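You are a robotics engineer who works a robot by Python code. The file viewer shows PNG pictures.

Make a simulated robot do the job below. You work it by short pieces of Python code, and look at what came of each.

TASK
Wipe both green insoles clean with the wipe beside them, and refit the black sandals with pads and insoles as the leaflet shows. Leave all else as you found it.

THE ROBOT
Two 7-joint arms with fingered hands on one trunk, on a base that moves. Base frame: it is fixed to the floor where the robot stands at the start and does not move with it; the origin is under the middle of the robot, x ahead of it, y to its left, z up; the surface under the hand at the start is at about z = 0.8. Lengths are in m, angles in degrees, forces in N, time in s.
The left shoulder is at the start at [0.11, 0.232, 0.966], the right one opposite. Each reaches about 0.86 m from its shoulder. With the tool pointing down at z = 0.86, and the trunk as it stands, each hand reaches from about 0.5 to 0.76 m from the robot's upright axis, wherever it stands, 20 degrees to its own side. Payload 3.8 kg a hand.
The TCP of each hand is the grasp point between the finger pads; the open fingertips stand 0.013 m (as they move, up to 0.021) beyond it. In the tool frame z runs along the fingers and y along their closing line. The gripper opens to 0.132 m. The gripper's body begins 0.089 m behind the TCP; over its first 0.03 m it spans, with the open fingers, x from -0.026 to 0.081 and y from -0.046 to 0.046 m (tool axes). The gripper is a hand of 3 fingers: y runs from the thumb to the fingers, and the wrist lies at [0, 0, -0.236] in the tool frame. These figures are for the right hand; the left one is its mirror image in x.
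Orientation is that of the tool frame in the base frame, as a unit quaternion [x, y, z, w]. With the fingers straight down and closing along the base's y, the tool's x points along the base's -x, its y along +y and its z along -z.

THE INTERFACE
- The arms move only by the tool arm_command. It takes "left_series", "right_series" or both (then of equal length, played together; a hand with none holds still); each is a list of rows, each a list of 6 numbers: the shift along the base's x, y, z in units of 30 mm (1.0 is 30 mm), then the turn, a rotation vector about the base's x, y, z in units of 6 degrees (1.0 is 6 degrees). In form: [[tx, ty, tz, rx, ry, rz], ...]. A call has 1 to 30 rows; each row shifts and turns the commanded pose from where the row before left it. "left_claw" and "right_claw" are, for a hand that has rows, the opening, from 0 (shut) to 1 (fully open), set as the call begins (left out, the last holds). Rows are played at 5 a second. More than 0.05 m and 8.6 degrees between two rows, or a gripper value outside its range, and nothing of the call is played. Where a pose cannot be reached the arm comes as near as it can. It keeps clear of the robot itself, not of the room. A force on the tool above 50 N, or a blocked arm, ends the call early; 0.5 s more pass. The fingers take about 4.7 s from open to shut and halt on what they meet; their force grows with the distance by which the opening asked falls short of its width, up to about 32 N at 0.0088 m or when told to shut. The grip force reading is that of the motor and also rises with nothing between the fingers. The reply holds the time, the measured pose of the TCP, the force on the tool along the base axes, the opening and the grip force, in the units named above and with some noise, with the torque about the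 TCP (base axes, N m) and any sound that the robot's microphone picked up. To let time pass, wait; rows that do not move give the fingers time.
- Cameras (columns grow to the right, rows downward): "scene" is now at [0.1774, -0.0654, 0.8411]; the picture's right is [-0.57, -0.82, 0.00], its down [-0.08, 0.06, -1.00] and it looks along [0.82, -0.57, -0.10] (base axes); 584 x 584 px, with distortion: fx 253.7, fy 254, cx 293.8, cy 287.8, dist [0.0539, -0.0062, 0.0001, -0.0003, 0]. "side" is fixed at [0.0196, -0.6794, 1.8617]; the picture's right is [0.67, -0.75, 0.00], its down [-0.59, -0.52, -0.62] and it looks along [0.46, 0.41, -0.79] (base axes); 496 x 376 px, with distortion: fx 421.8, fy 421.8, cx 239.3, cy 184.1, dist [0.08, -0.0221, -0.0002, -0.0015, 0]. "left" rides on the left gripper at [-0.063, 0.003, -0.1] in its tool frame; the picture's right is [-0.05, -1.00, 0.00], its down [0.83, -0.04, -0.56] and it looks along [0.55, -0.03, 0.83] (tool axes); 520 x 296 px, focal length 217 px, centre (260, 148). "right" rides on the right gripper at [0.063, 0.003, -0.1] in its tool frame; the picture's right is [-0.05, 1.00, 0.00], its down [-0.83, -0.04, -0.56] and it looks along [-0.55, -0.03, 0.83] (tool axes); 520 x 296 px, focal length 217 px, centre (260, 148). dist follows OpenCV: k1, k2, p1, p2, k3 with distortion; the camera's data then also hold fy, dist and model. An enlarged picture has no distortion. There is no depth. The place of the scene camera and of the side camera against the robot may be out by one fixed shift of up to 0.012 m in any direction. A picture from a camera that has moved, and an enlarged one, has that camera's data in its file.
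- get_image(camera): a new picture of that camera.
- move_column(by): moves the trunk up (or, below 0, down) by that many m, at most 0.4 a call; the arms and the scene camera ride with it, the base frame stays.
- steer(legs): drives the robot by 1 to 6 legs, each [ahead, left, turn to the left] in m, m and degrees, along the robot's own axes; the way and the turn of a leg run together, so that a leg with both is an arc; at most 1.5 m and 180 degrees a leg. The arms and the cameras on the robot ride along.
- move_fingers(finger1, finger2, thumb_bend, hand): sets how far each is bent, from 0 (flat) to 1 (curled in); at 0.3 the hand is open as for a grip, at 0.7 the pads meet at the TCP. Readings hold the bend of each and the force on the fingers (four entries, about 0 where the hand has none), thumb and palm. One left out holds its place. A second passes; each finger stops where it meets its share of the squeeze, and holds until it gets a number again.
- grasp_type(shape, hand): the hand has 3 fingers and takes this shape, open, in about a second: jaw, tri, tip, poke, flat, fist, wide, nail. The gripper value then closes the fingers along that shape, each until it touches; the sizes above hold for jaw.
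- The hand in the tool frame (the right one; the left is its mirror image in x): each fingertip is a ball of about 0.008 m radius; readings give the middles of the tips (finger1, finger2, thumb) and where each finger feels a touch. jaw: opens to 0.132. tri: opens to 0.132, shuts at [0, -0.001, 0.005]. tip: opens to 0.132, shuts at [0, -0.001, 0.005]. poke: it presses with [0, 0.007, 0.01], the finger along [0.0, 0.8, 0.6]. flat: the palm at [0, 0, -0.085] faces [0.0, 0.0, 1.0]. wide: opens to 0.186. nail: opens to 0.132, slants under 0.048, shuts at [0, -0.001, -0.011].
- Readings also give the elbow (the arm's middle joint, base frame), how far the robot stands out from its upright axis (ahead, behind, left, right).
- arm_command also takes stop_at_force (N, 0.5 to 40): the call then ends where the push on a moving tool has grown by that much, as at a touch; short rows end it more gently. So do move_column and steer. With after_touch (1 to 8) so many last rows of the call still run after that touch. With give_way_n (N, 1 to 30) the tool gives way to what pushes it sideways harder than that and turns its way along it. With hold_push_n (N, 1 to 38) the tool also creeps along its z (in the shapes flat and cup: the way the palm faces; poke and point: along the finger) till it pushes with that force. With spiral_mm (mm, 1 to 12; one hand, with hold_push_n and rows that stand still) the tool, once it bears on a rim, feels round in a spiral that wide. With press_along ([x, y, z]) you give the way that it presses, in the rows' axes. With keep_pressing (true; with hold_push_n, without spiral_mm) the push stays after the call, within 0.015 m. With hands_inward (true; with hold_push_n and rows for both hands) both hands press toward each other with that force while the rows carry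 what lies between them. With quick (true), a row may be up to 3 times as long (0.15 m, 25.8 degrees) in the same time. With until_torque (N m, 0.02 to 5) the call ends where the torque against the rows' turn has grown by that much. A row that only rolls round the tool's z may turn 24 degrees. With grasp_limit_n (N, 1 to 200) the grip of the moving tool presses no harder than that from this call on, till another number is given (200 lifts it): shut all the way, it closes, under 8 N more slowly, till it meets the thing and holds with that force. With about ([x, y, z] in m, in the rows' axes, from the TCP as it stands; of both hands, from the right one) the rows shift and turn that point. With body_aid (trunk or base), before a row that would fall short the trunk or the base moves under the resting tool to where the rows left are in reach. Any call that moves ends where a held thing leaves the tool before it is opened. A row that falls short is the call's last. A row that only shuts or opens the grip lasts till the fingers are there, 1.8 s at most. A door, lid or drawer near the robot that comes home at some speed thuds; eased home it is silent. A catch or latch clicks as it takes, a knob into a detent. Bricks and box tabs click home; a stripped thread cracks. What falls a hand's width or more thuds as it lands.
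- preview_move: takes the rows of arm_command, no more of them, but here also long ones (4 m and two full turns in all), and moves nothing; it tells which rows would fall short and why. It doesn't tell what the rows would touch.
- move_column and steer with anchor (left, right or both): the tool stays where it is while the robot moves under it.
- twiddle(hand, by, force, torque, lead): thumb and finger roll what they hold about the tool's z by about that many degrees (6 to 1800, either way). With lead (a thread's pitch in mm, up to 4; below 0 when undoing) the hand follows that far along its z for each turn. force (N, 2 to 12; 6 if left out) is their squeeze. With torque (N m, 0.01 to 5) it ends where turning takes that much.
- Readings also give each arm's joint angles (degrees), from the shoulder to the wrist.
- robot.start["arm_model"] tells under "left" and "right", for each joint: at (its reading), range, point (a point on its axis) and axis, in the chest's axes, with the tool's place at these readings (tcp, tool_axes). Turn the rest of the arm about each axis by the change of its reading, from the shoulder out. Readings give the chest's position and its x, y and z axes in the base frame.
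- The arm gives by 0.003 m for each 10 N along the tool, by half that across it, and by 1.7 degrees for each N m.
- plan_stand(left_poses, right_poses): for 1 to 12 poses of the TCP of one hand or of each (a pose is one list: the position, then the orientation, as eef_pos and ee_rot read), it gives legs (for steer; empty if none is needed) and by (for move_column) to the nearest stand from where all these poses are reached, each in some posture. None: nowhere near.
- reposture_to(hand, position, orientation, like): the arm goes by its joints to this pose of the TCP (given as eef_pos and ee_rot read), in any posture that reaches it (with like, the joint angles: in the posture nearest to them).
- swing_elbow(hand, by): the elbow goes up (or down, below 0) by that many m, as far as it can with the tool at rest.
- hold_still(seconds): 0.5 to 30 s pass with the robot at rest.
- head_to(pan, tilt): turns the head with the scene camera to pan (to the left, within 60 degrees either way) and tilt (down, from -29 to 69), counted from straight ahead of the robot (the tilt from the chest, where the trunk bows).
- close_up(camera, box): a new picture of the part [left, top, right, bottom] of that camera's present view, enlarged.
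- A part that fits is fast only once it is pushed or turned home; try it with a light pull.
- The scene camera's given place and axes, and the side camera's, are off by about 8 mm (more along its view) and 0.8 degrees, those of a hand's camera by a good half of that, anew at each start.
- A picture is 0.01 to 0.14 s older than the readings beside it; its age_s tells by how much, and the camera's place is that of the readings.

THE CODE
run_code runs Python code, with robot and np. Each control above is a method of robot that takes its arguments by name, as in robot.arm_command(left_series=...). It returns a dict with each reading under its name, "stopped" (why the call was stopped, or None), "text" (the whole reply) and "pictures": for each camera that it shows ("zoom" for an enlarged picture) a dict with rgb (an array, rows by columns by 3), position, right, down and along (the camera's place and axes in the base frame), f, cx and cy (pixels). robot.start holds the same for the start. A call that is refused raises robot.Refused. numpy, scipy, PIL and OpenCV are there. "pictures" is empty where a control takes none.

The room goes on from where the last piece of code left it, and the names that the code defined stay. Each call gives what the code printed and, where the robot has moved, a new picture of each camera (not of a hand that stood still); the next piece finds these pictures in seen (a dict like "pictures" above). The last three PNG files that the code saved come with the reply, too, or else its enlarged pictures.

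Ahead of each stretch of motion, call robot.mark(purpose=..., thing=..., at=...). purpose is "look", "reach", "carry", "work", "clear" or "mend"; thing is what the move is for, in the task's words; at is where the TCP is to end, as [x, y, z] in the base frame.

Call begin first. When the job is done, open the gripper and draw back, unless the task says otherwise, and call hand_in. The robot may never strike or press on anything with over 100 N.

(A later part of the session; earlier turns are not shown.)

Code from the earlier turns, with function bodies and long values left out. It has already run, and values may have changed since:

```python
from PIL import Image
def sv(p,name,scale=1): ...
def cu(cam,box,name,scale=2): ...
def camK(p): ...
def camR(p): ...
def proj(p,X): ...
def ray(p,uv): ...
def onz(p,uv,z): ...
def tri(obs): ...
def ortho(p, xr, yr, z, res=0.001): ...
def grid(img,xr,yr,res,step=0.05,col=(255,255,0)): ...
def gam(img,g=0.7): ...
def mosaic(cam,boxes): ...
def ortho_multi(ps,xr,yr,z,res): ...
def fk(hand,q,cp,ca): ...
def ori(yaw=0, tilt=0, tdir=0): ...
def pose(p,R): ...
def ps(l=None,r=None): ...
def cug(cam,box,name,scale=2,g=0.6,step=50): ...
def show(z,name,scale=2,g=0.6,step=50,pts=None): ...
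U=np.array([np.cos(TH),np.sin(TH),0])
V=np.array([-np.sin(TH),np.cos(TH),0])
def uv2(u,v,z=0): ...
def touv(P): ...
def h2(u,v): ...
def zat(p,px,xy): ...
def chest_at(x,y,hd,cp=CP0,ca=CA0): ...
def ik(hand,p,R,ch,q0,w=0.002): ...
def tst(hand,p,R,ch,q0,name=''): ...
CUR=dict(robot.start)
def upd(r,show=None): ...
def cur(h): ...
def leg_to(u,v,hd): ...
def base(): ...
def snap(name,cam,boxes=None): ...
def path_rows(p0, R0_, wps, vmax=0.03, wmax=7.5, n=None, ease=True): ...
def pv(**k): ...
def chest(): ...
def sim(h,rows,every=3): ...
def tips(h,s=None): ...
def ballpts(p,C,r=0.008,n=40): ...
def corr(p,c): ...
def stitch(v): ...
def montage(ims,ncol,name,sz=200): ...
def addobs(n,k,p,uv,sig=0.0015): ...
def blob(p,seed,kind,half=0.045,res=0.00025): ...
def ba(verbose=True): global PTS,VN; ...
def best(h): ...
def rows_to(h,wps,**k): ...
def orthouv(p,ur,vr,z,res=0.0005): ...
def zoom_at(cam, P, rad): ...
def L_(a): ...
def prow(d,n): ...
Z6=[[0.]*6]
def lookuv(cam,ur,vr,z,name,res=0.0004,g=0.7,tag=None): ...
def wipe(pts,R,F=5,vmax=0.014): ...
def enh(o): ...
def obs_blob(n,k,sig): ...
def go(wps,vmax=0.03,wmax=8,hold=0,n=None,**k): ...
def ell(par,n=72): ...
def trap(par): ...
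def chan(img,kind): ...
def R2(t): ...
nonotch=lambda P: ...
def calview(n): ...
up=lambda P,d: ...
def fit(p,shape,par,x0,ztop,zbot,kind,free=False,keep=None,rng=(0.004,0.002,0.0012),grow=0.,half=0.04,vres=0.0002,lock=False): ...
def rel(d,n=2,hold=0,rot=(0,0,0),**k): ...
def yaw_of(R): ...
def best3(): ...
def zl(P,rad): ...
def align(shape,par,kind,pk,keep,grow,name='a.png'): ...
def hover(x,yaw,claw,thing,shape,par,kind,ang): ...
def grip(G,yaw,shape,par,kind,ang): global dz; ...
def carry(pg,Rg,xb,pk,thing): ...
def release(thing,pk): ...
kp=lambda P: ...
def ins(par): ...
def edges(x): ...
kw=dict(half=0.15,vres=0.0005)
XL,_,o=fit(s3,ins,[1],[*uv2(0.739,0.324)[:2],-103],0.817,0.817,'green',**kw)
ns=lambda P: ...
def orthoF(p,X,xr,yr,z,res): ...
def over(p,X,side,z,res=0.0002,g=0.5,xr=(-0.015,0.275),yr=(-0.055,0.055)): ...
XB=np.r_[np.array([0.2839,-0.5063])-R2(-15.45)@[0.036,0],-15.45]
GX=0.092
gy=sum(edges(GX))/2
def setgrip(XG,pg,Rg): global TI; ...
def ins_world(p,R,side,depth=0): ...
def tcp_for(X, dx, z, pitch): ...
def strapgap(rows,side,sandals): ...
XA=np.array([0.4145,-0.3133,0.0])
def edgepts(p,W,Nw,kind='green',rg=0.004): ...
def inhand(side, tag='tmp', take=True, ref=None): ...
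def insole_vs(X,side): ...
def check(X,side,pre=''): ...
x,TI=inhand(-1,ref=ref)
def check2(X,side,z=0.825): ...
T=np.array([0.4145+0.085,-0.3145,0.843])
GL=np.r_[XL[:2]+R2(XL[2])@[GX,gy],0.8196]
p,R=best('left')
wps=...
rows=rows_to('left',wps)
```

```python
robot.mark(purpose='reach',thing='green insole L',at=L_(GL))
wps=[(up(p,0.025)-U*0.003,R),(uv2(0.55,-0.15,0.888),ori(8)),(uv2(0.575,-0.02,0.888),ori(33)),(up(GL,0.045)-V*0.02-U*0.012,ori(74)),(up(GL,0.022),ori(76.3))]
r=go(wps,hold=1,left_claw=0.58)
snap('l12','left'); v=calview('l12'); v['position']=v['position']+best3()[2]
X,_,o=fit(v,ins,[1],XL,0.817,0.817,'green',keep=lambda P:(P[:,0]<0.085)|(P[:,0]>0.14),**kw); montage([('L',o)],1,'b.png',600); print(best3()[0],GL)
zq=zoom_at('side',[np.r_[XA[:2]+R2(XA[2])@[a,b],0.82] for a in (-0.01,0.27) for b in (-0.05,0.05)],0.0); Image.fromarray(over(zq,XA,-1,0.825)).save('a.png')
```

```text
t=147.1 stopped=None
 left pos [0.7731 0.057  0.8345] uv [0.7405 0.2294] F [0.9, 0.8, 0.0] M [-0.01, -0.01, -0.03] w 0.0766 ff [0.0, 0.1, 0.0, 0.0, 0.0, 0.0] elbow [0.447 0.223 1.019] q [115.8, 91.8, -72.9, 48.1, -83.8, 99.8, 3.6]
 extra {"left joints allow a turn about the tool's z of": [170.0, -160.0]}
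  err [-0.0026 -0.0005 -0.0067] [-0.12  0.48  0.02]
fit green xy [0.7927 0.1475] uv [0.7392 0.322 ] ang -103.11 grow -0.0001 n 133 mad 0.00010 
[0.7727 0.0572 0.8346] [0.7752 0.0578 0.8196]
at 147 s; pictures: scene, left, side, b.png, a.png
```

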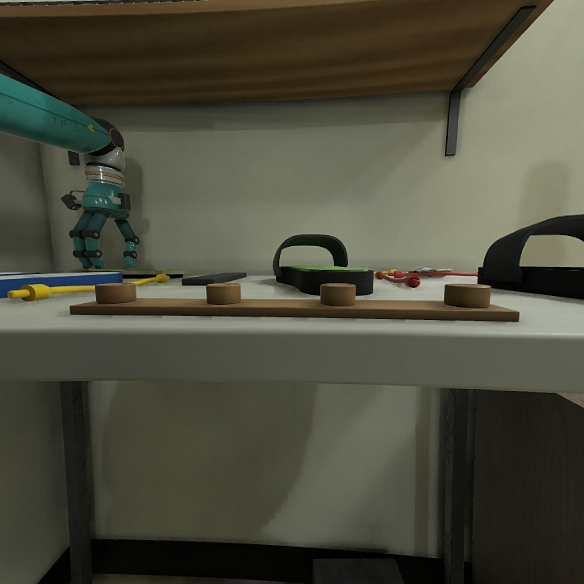

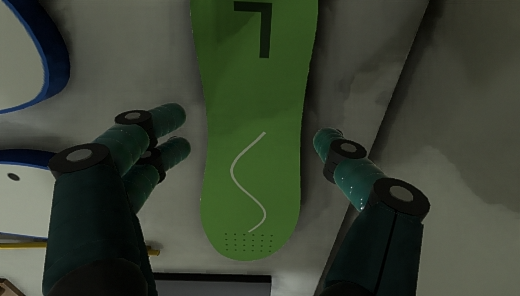

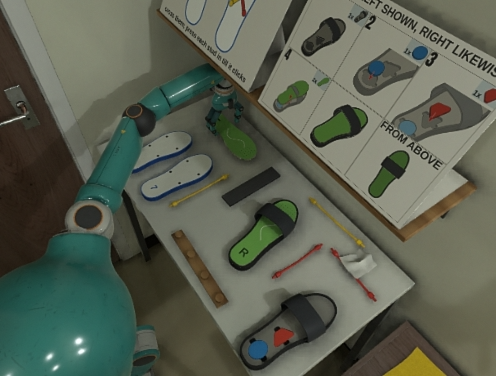

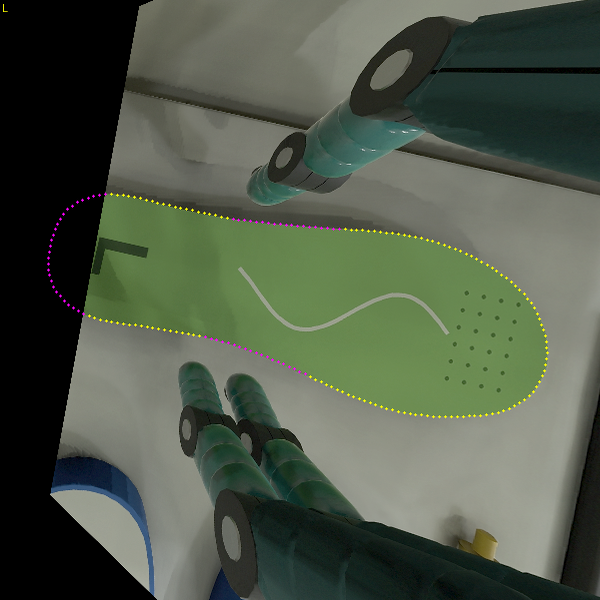

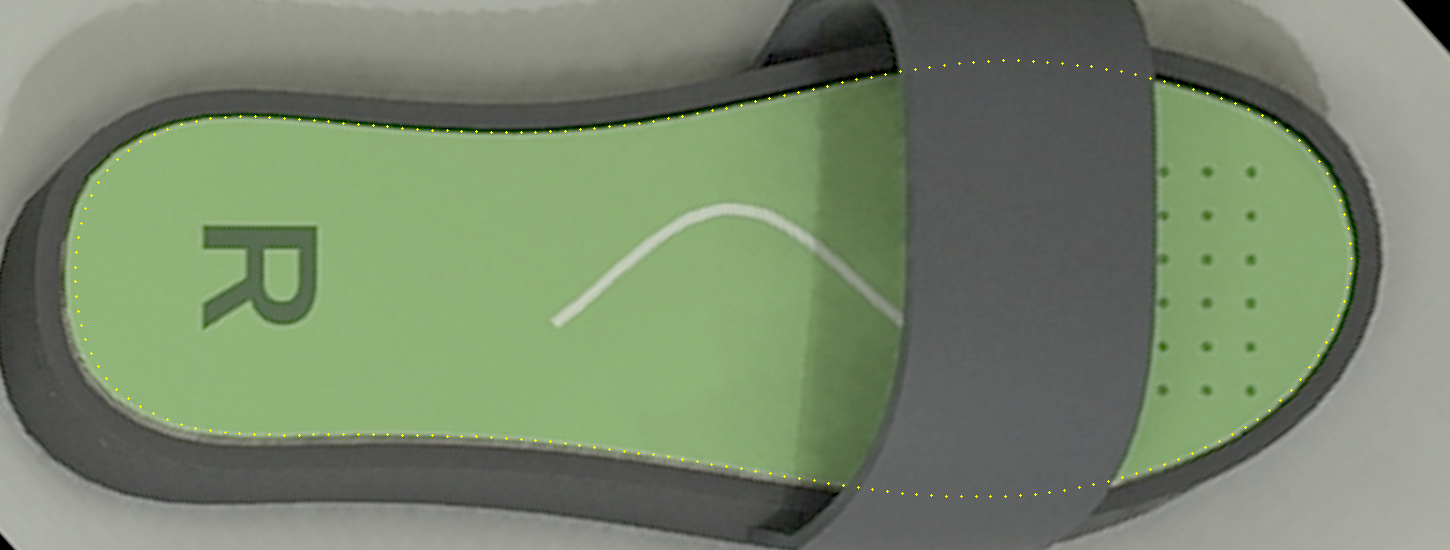

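```python
G=np.r_[X[:2]+R2(X[2])@[GX,gy],0.8196]
r=go([(G,ori(76.1))],vmax=0.008)
r=upd(robot.arm_command(left_series=Z6,left_claw=0,grasp_limit_n=16),['left'])
pg,Rg,_=best3()
snap('l13','left'); v=calview('l13'); v['position']=v['position']+best3()[2]
XG,_,o=fit(v,ins,[1],X,0.817,0.817,'green',keep=lambda P:(P[:,0]<0.065)|(P[:,0]>0.14),**kw); print(pg,yaw_of(Rg))
zq=zoom_at('side',[uv2(u,vv,0.817) for u in (0.68,0.8) for vv in (0.05,0.34)],0)
XS,_,o2=fit(zq,ins,[1],XG,0.817,0.817,'green',keep=lambda P:(P[:,0]>0.12),**kw)
montage([('L',o),('L',o2)],2,'c.png',500)
assert min(CUR['left_finger forces'][:2])>4
setgrip(XG,pg,Rg); TI0=TI; print(TI); ref,_=inhand(1,'l13',False)
robot.mark(purpose='carry',thing='green insole L',at=L_(tcp_for(XB,0,0.838,3)[0]))
wps=[(up(pg,0.02),Rg),(up(pg,0.05)-U*0.02,ori(78)),(uv2(0.63,0.13,0.895),ori(110)),(uv2(0.54,0.04,0.91),ori(143))]
rows=rows_to('left',wps,vmax=0.025); pv(left=rows); sim('left',rows,4); print(strapgap(rows,1,[XA,XB]))
for (u,vv) in [(-0.13,-0.60)]:
    b=uv2(u,vv); ch=chest_at(b[0],b[1],-13); q=[128,80,-70,100,-70,98,140]
    for dx in (-0.142,0): q=tst('left',*tcp_for(XB,dx,0.845,1.5),ch,q,str(dx)); print(touv(tcp_for(XB,dx,0.845,1.5)[0]))
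```

```text
t=148.0 stopped=None
 left pos [0.7748 0.0559 0.8205] uv [0.7424 0.2288] F [-0.1, -0.1, 0.4] M [-0.01, -0.02, -0.02] w 0.0766 ff [0.0, 0.1, 0.1, 0.1, 0.1, 0.1] elbow [0.445 0.223 1.013] q [113.6, 92.1, -72.9, 49.4, -82.9, 97.3, 4.2]
 extra {"left joints allow a turn about the tool's z of": [170.0, -160.0]}
  err [ 0.0007 -0.0009  0.0012] [-0.12 -0.12  0.23]
t=149.7 stopped=None
 left pos [0.7747 0.056  0.8205] uv [0.7422 0.2288] F [0.5, 0.4, 0.4] M [0.01, 0.01, 0.02] w 0.0572 ff [7.8, 8.1, 0.0, 0.1, 15.9, 0.0] elbow [0.445 0.226 1.012] q [113.6, 92.1, -72.9, 49.4, -82.8, 97.4, 4.2]
 extra {'left_mean force': [0.13, 0.18, -0.04], 'left_touch': [[-0.0118, 0.0296, 0.0055], [0.012, 0.0316, 0.0056], [0.0009, -0.0322, 0.0041]], 'right_mean force': [0.05, 0.01, 0.07], "left joints allow a turn about the tool's z of": [170.0, -160.0]}
fit green xy [0.7952 0.1465] uv [0.7419 0.3216] ang -103.89 grow -0.0001 n 120 mad 0.00010 
[0.7747 0.0565 0.8207] 76.32384268750815
fit green xy [0.7975 0.1469] uv [0.744  0.3226] ang -103.93 grow 0.0004 n 106 mad 0.00009 
(array([-0.0923,  0.0014,  0.0035]), array([[ 1.    ,  0.0038,  0.002 ],
       [ 0.0038, -1.    , -0.0015],
       [ 0.002 ,  0.0016, -1.    ]]))
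inhand d [-0.0013 -0.0002  0.    ] rot [ 0.64 -0.3  -0.05] grow -0.0001 129 0.47
every row is in reach
left fingertips at the last pose, as now bent (base frame): [[0.505, -0.103, 0.904], [0.524, -0.119, 0.904], [0.559, -0.052, 0.906]]
0 [0.742 0.229 0.834] [116.  92. -73.  48. -84.  99.   4.] err 0.0000 elbow [0.447 0.223 1.019] wrist [0.742 0.229 1.07 ]
4 [0.685 0.188 0.88 ] [119. 102. -70.  72. -80. 104.  34.] err 0.0000 elbow [0.405 0.26  1.039] wrist [0.684 0.188 1.117]
8 [0.618 0.117 0.897] [122. 107. -68.  95. -74. 105.  77.] err 0.0000 elbow [0.38  0.277 1.047] wrist [0.617 0.117 1.133]
12 [0.548 0.047 0.908] [126. 107. -65. 113. -67. 106. 122.] err 0.0000 elbow [0.379 0.276 1.052] wrist [0.548 0.047 1.145]
13 [0.54 0.04 0.91] [126. 107. -65. 114. -66. 106. 127.] err 0.0000 elbow [0.381 0.274 1.052] wrist [0.54  0.039 1.146]
[[0.191 0.7   0.78  0.32  0.831]
 [0.188 0.69  0.77  0.32  0.852]
 [0.18  0.68  0.76  0.32  0.868]
 [0.163 0.66  0.76  0.3   0.872]
 [0.147 0.64  0.75  0.28  0.877]
 [0.132 0.61  0.74  0.26  0.881]
 [0.118 0.59  0.74  0.24  0.885]
 [0.105 0.57  0.73  0.22  0.89 ]
 [0.094 0.55  0.73  0.2   0.893]
 [0.084 0.52  0.72  0.18  0.896]
 [0.076 0.5   0.71  0.15  0.899]
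 [0.068 0.48  0.7   0.13  0.902]
 [0.062 0.46  0.69  0.11  0.905]
 [0.06  0.45  0.69  0.1   0.906]]
-0.142 left [130.  78. -71. 122. -69.  96. 162.] err 0.0000 elbow [ 0.204 -0.148  1.045] wrist [ 0.311 -0.425  1.081]
[ 0.305  -0.4241  0.845 ]
0 left [130.  64. -76.  87. -77.  99. 142.] err 0.0000 elbow [ 0.255 -0.211  1.035] wrist [ 0.452 -0.431  1.081]
[ 0.4469 -0.4301  0.845 ]
at 150 s; pictures: scene, left, side, c.png
```

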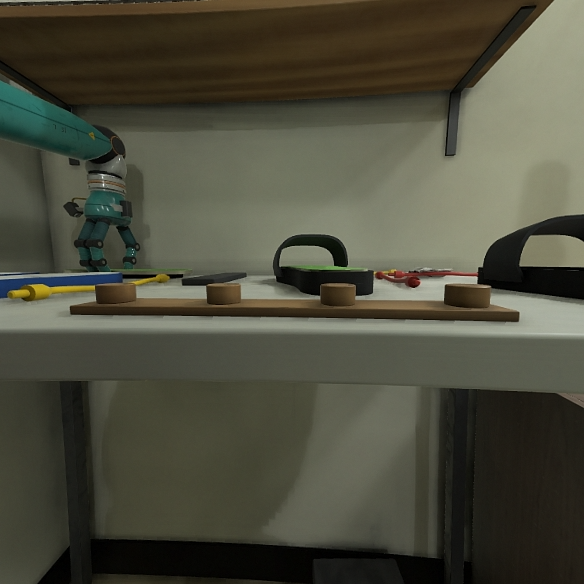

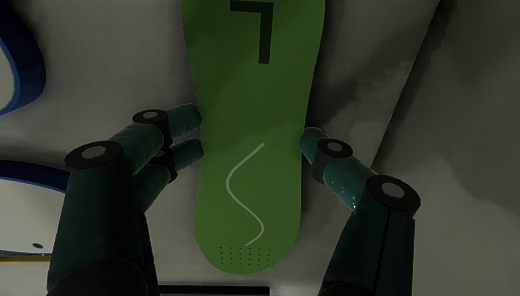

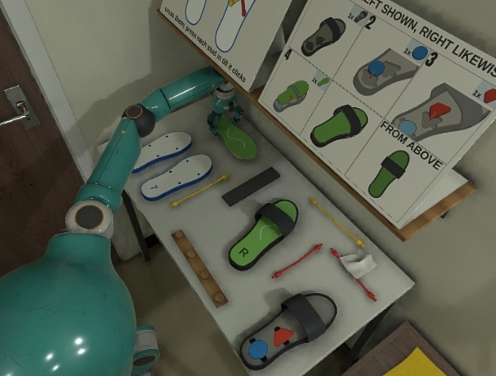

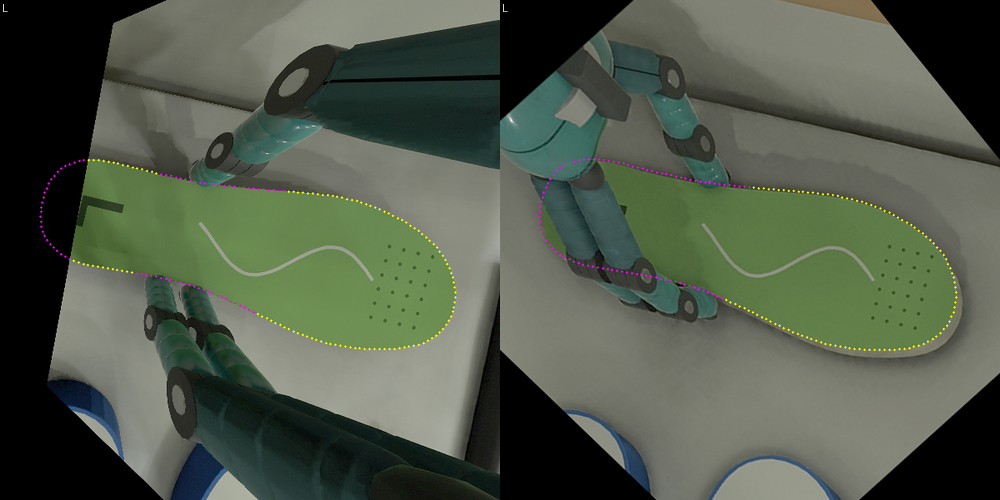

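```python
wps=[(up(pg,0.02),Rg),(up(pg,0.05)-U*0.02,ori(78)),(uv2(0.63,0.11,0.895),ori(110)),(uv2(0.56,0.0,0.91),ori(130)),(uv2(0.515,-0.11,0.912),ori(144.7))]
g=strapgap(rows_to('left',wps,vmax=0.028),1,[XA,XB]); assert g[g[:,0]<0.03,4].min()>0.9
r=go(wps,vmax=0.028)
x,TI=inhand(1,ref=ref)
assert abs(np.degrees(x[4]))<4 and min(CUR['left_finger forces'][:2])>4
r=upd(robot.steer(legs=[leg_to(-0.15,-0.60,-13)]),['left']); print(base())
x,TI=inhand(1,'l14',ref=ref)
zq=zoom_at('side',[np.r_[XB[:2]+R2(XB[2])@[a,b],0.82] for a in (-0.01,0.27) for b in (-0.05,0.05)],0.0); Image.fromarray(over(zq,XB,1,0.823)).save('a.png')
W=insole_vs(XB,1)
```

```text
t=153.7 stopped=None
 left pos [ 0.4787 -0.2212  0.9104] uv [ 0.5162 -0.1078] F [-0.1, 0.0, 0.4] M [0.01, 0.0, 0.02] w 0.0572 ff [8.1, 7.7, 0.0, 0.1, 15.6, 0.1] elbow [0.47  0.175 1.064] q [132.3, 82.7, -65.2, 114.1, -65.4, 104.8, 153.5]
 extra {'left_touch': [[-0.0118, 0.0298, 0.0054], [0.0125, 0.0312, 0.005], [0.0003, -0.0316, 0.0042]], "left joints allow a turn about the tool's z of": [330.0, -20.0]}
  err [ 0.0011  0.0019 -0.0009] [-0.    0.16 -0.09]
inhand d [-0.0016 -0.0003 -0.0001] rot [ 0.84  1.25 -0.06] grow -0.0001 113 0.8
t=158.2 stopped=None
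 left pos [ 0.2083 -0.4391  0.911 ] uv [ 0.3017 -0.381 ] F [-0.2, -0.3, -0.3] M [0.02, 0.03, 0.01] w 0.0572 ff [8.1, 7.6, 0.0, 0.0, 15.6, 0.0] elbow [ 0.165 -0.132  1.06 ] q [132.5, 82.4, -65.3, 114.0, -65.4, 105.2, 153.6]
 extra {'left_touch': [[-0.0119, 0.0303, 0.0051], [0.0115, 0.0322, 0.0051], [0.0016, -0.0322, 0.0033]]}
(array([-0.1488, -0.5998]), -13.4)
inhand d [-0.0019 -0.0002  0.0001] rot [ 0.29  1.25 -0.15] grow -0.0001 122 0.63
heel [-0.1478  0.0432] 0.9109 toe [-0.1479  0.0406] 0.9021 ypr [-16.03   1.98  -0.12]
at 158 s; pictures: scene, right, left, side, a.png
```

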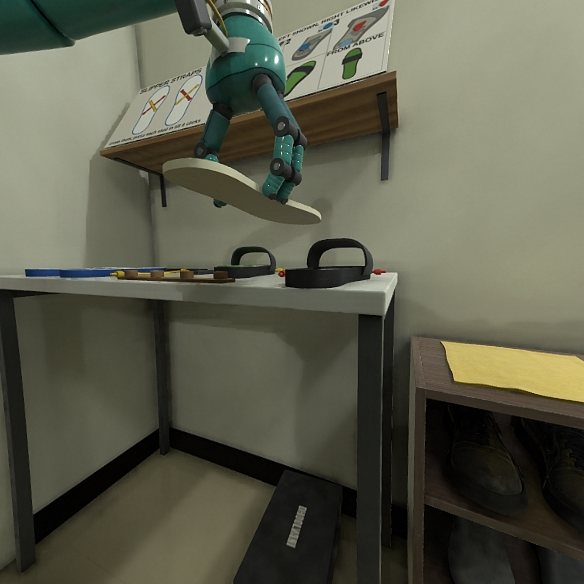

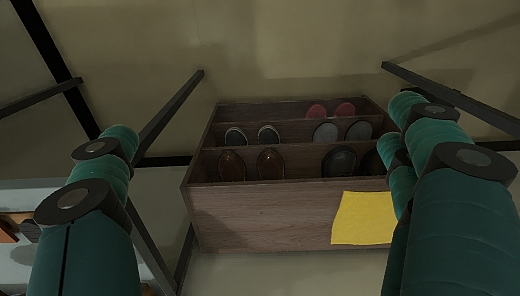

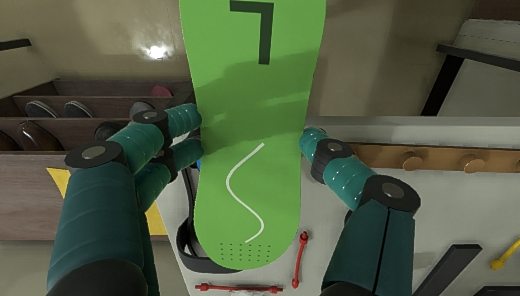

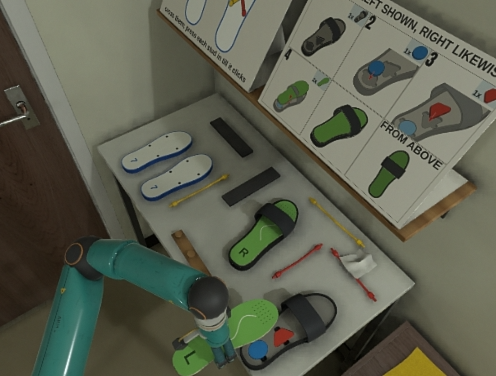

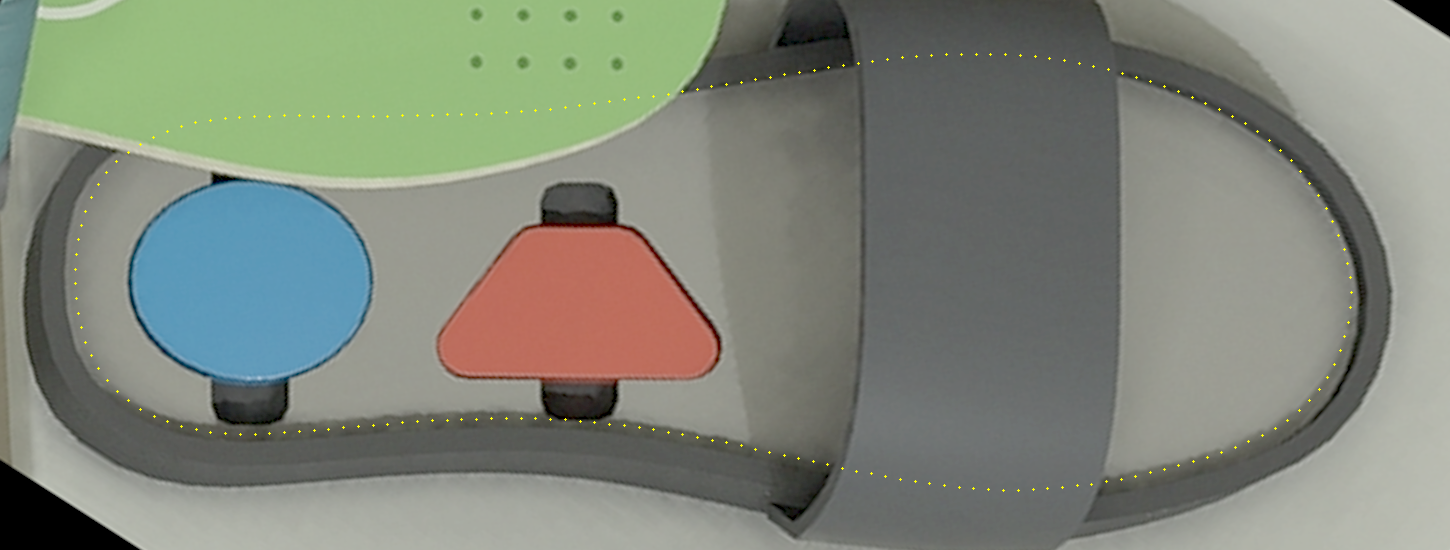

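```python
XB=XB+np.r_[R2(XB[2])@[0.0003,0],0]
wps=[tcp_for(XB,-0.145,0.862,1.5),tcp_for(XB,-0.135,0.849,1.5),tcp_for(XB,-0.11,0.8455,1.5),tcp_for(XB,-0.0005,0.8432,1.8)]
pv(left=rows_to('left',wps,vmax=0.016))
r=go(wps,vmax=0.016,hold=2)
check(XB,1)
cug('scene',[278,205,378,305],'b.png',2)
```

```text
every row is in reach
left fingertips at the last pose, as now bent (base frame): [[0.318, -0.551, 0.838], [0.341, -0.558, 0.838], [0.349, -0.483, 0.84]]
t=161.7 stopped=None
 left pos [ 0.3382 -0.5188  0.8429] uv [ 0.4462 -0.4294] F [0.5, -0.3, -0.3] M [0.02, 0.02, 0.0] w 0.0572 ff [8.0, 7.5, 0.0, 0.0, 15.6, 0.0] elbow [ 0.241 -0.217  1.025] q [127.9, 61.5, -72.6, 83.3, -80.5, 99.5, 139.6]
 extra {'left_mean force': [0.05, 0.05, 0.12], 'left_touch': [[-0.0119, 0.0297, 0.0048], [0.0123, 0.0327, 0.0048], [0.0007, -0.0319, 0.0045]], 'right_mean force': [0.1, -0.11, -0.06], "left joints allow a turn about the tool's z of": [310.0, -30.0]}
  err [ 0.0003  0.0007 -0.0001] [-0.16 -0.26 -0.04]
heel [-0.0001  0.0009] 0.8426 toe [-0.0002  0.0008] 0.836 ypr [-15.47   1.49  -0.14]
at 162 s; pictures: scene, left, side, a.png, b.png
```

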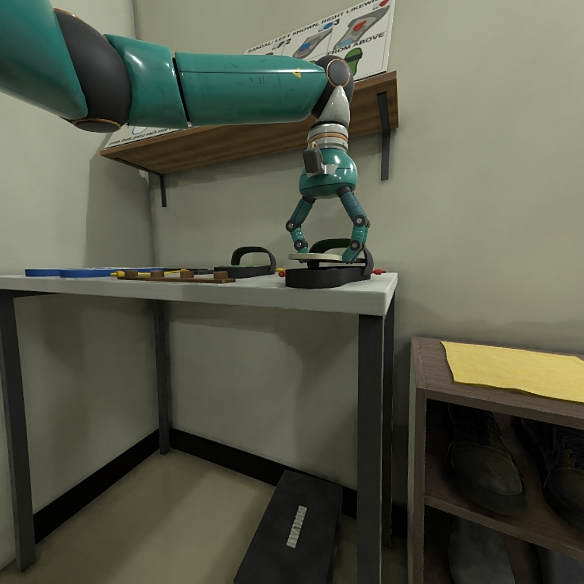

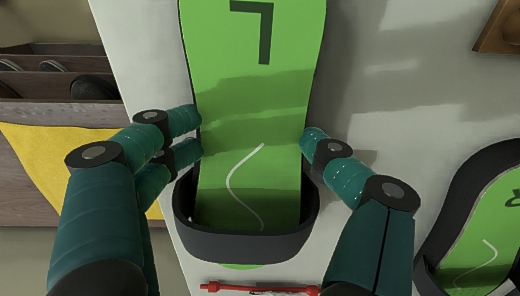

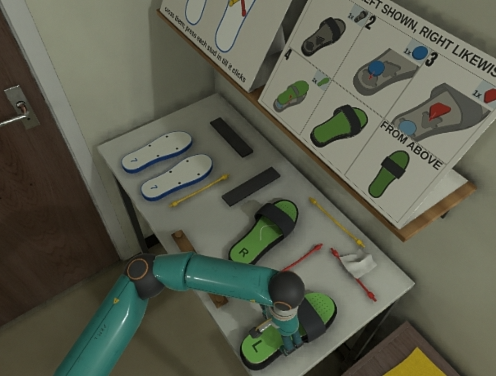

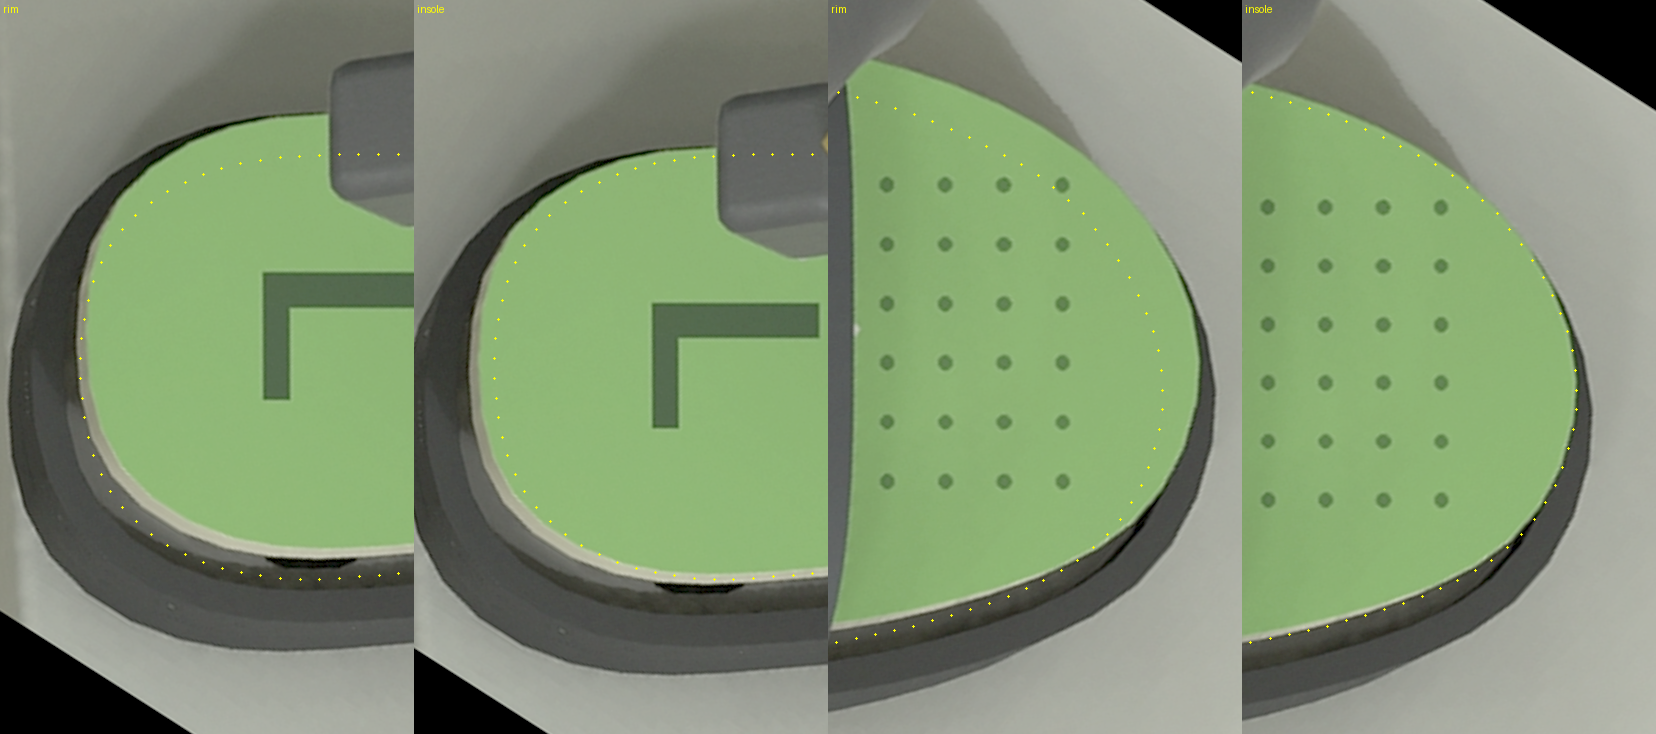

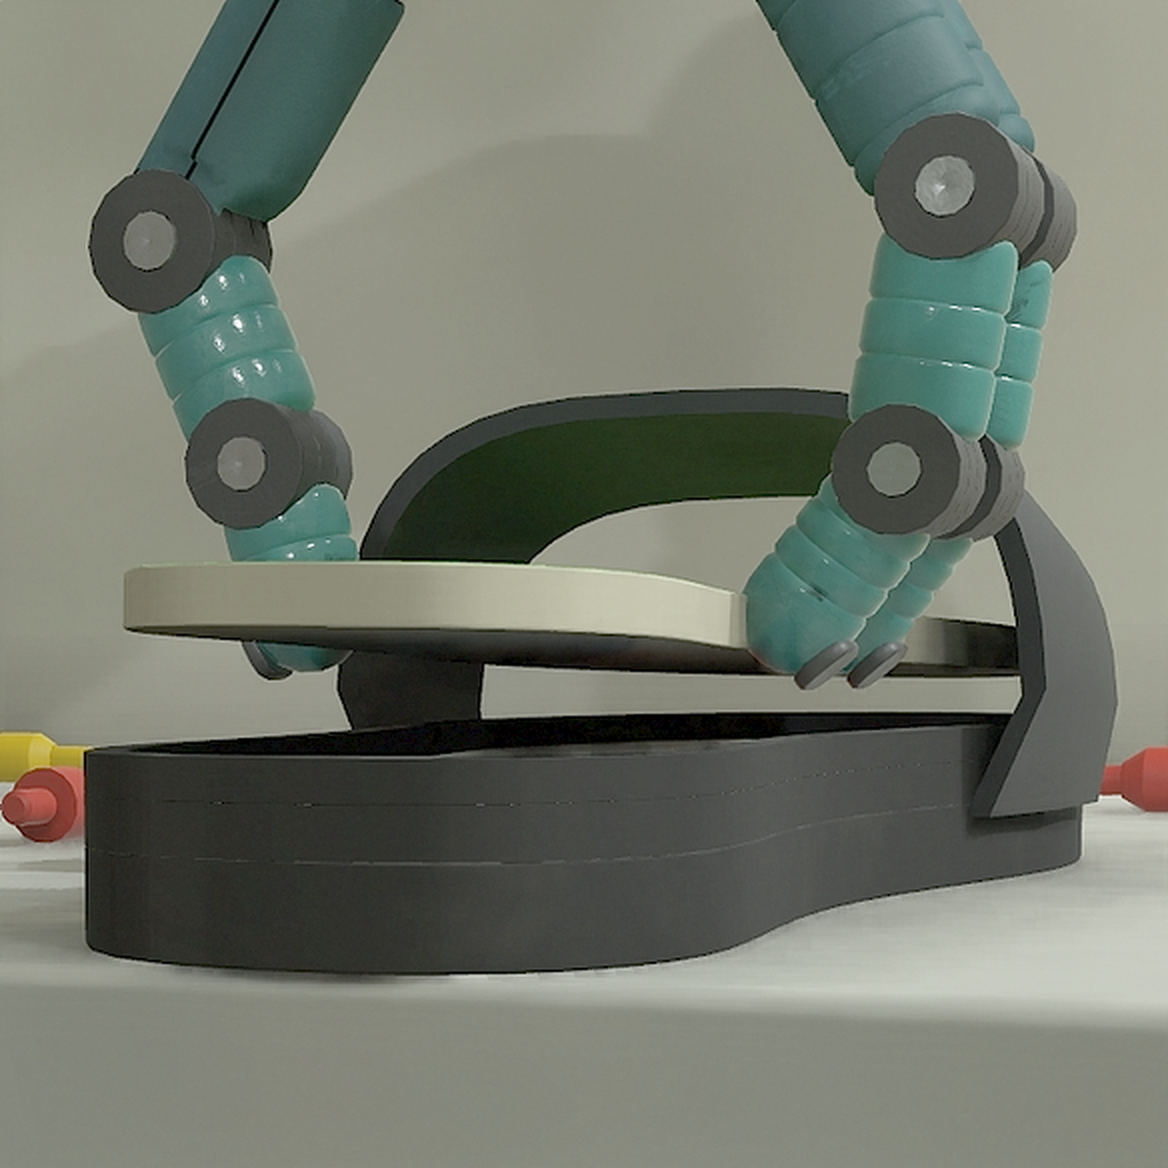

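```python
d=np.r_[R2(XB[2])@[0.0013,-0.0014],-0.0042]; w=np.r_[R2(XB[2])@[0,1.8],0]
r=rel(d,3,2,rot=w)
check(XB,1)
cug('scene',[278,205,378,305],'b.png',2)
```

```text
t=162.8 stopped=None
 left pos [ 0.3405 -0.5214  0.84  ] uv [ 0.4491 -0.4314] F [-0.4, -0.5, -0.7] M [-0.03, 0.0, 0.0] w 0.0572 ff [8.1, 7.5, 0.0, 0.0, 15.6, 0.1] elbow [ 0.247 -0.224  1.024] q [127.9, 59.8, -73.0, 80.3, -79.7, 100.9, 138.4]
 extra {'left_mean force': [-0.27, -0.44, -0.41], 'left_touch': [[-0.0122, 0.0305, 0.0048], [0.0115, 0.0324, 0.006], [0.0013, -0.0322, 0.0045]], 'right_mean force': [-0.07, 0.24, 0.14], "left joints allow a turn about the tool's z of": [310.0, -30.0]}
heel [ 0.0014 -0.0008] 0.8423 toe [ 0.0008 -0.001 ] 0.8258 ypr [-15.48   3.73   0.12]
at 163 s; pictures: scene, left, side, a.png, b.png
```

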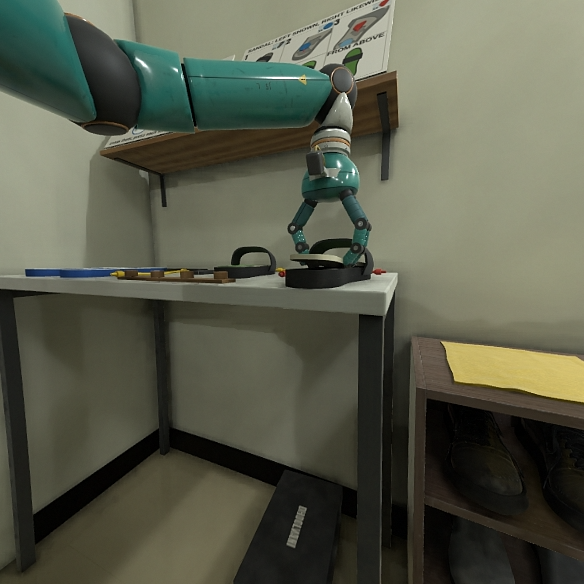

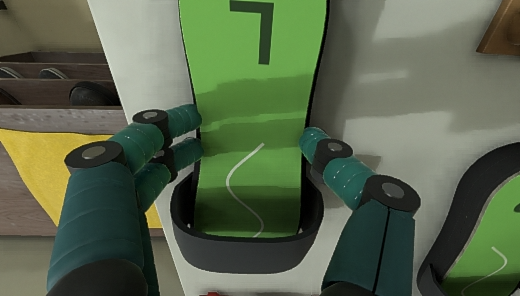

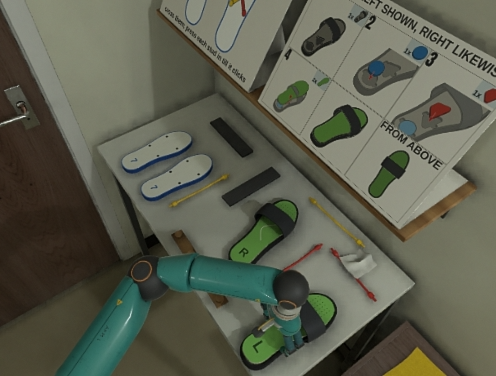

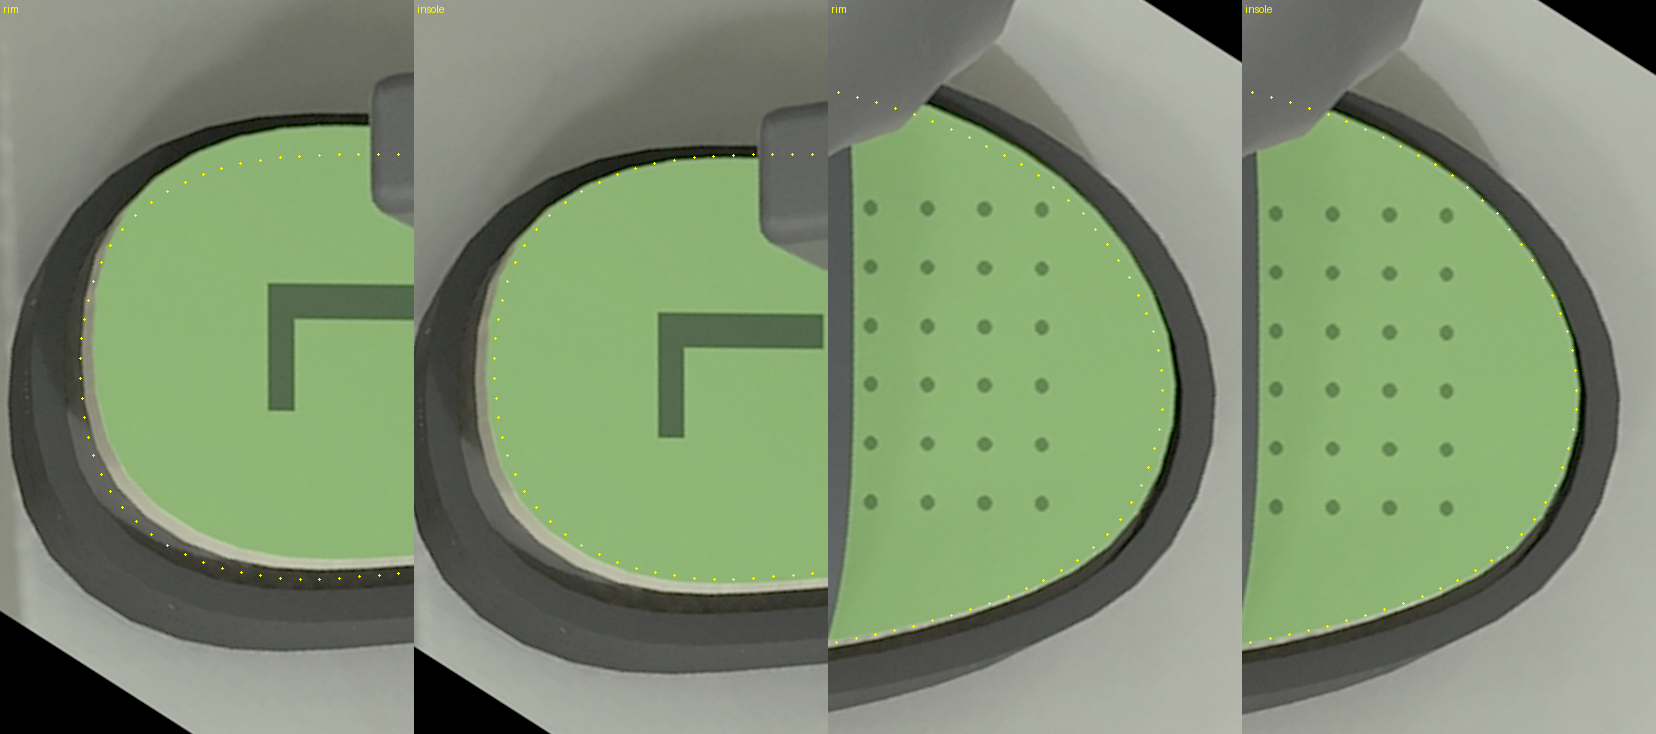

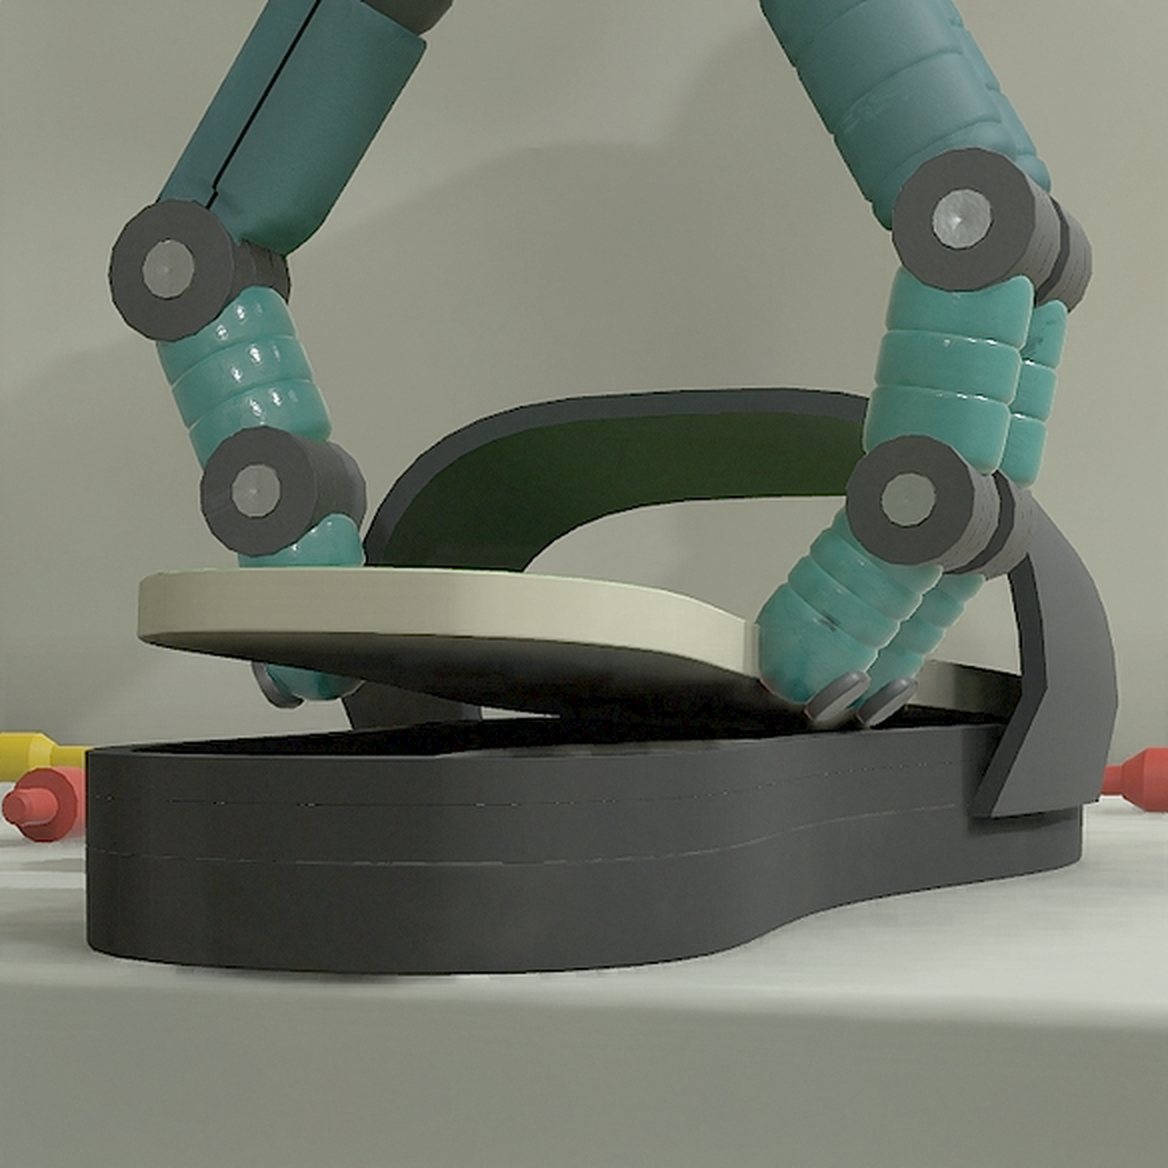

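```python
r=rel(np.r_[R2(XB[2])@[0.001,0],0],1,2)
check(XB,1); Image.open('a.png').save('c.png')
def heeloff(X,side,z):
    zh_=zoom_at('side',np.r_[X[:2]+R2(X[2])@[0.04,0],0.825],0.06)
    x,_,o=fit(zh_,ins,[side],X,z,z,'green',keep=lambda P:P[:,0]<0.034,lock=True,grow=0.0003); return (x[:2]-X[:2])@R2(X[2])
ho=heeloff(XB,1,0.8412); print(ho)
if abs(ho[1]+0.0005)<0.0006 and -0.0008<ho[0]<0.001:
    p,R=best('left')
    robot.mark(purpose='clear',thing='green insole L',at=L_(up(p,0.008)))
    r=upd(robot.arm_command(left_series=Z6*4,left_claw=(CUR['left_gripper_width']+0.008)/0.132),['left'])
    check2(XB,1); cug('scene',[278,205,378,305],'b.png',2)
```

```text
t=163.5 stopped=None
 left pos [ 0.3411 -0.5197  0.8397] uv [ 0.4493 -0.4296] F [-0.6, 0.0, -0.9] M [0.04, 0.03, -0.06] w 0.0572 ff [8.2, 7.5, 0.0, 0.1, 15.6, 0.1] elbow [ 0.247 -0.224  1.024] q [127.9, 59.7, -73.0, 80.0, -79.8, 100.9, 138.1]
 extra {'left_mean force': [-0.25, -0.15, -0.39], 'left_touch': [[-0.0124, 0.0293, 0.0053], [0.0136, 0.0316, 0.0049], [0.0009, -0.0317, 0.0036]], 'right_mean force': [0.18, -0.09, 0.01], "left joints allow a turn about the tool's z of": [310.0, -30.0]}
heel [ 0.0021 -0.0001] 0.8425 toe [ 0.0016 -0.0004] 0.8263 ypr [-15.52   3.64   0.18]
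fit green xy [ 0.2499 -0.4963] uv [ 0.3552 -0.4273] ang -15.45 grow 0.0003 n 36 mad 0.00017 
[0.0003 0.0006]
at 164 s; pictures: scene, side, a.png, c.png
```

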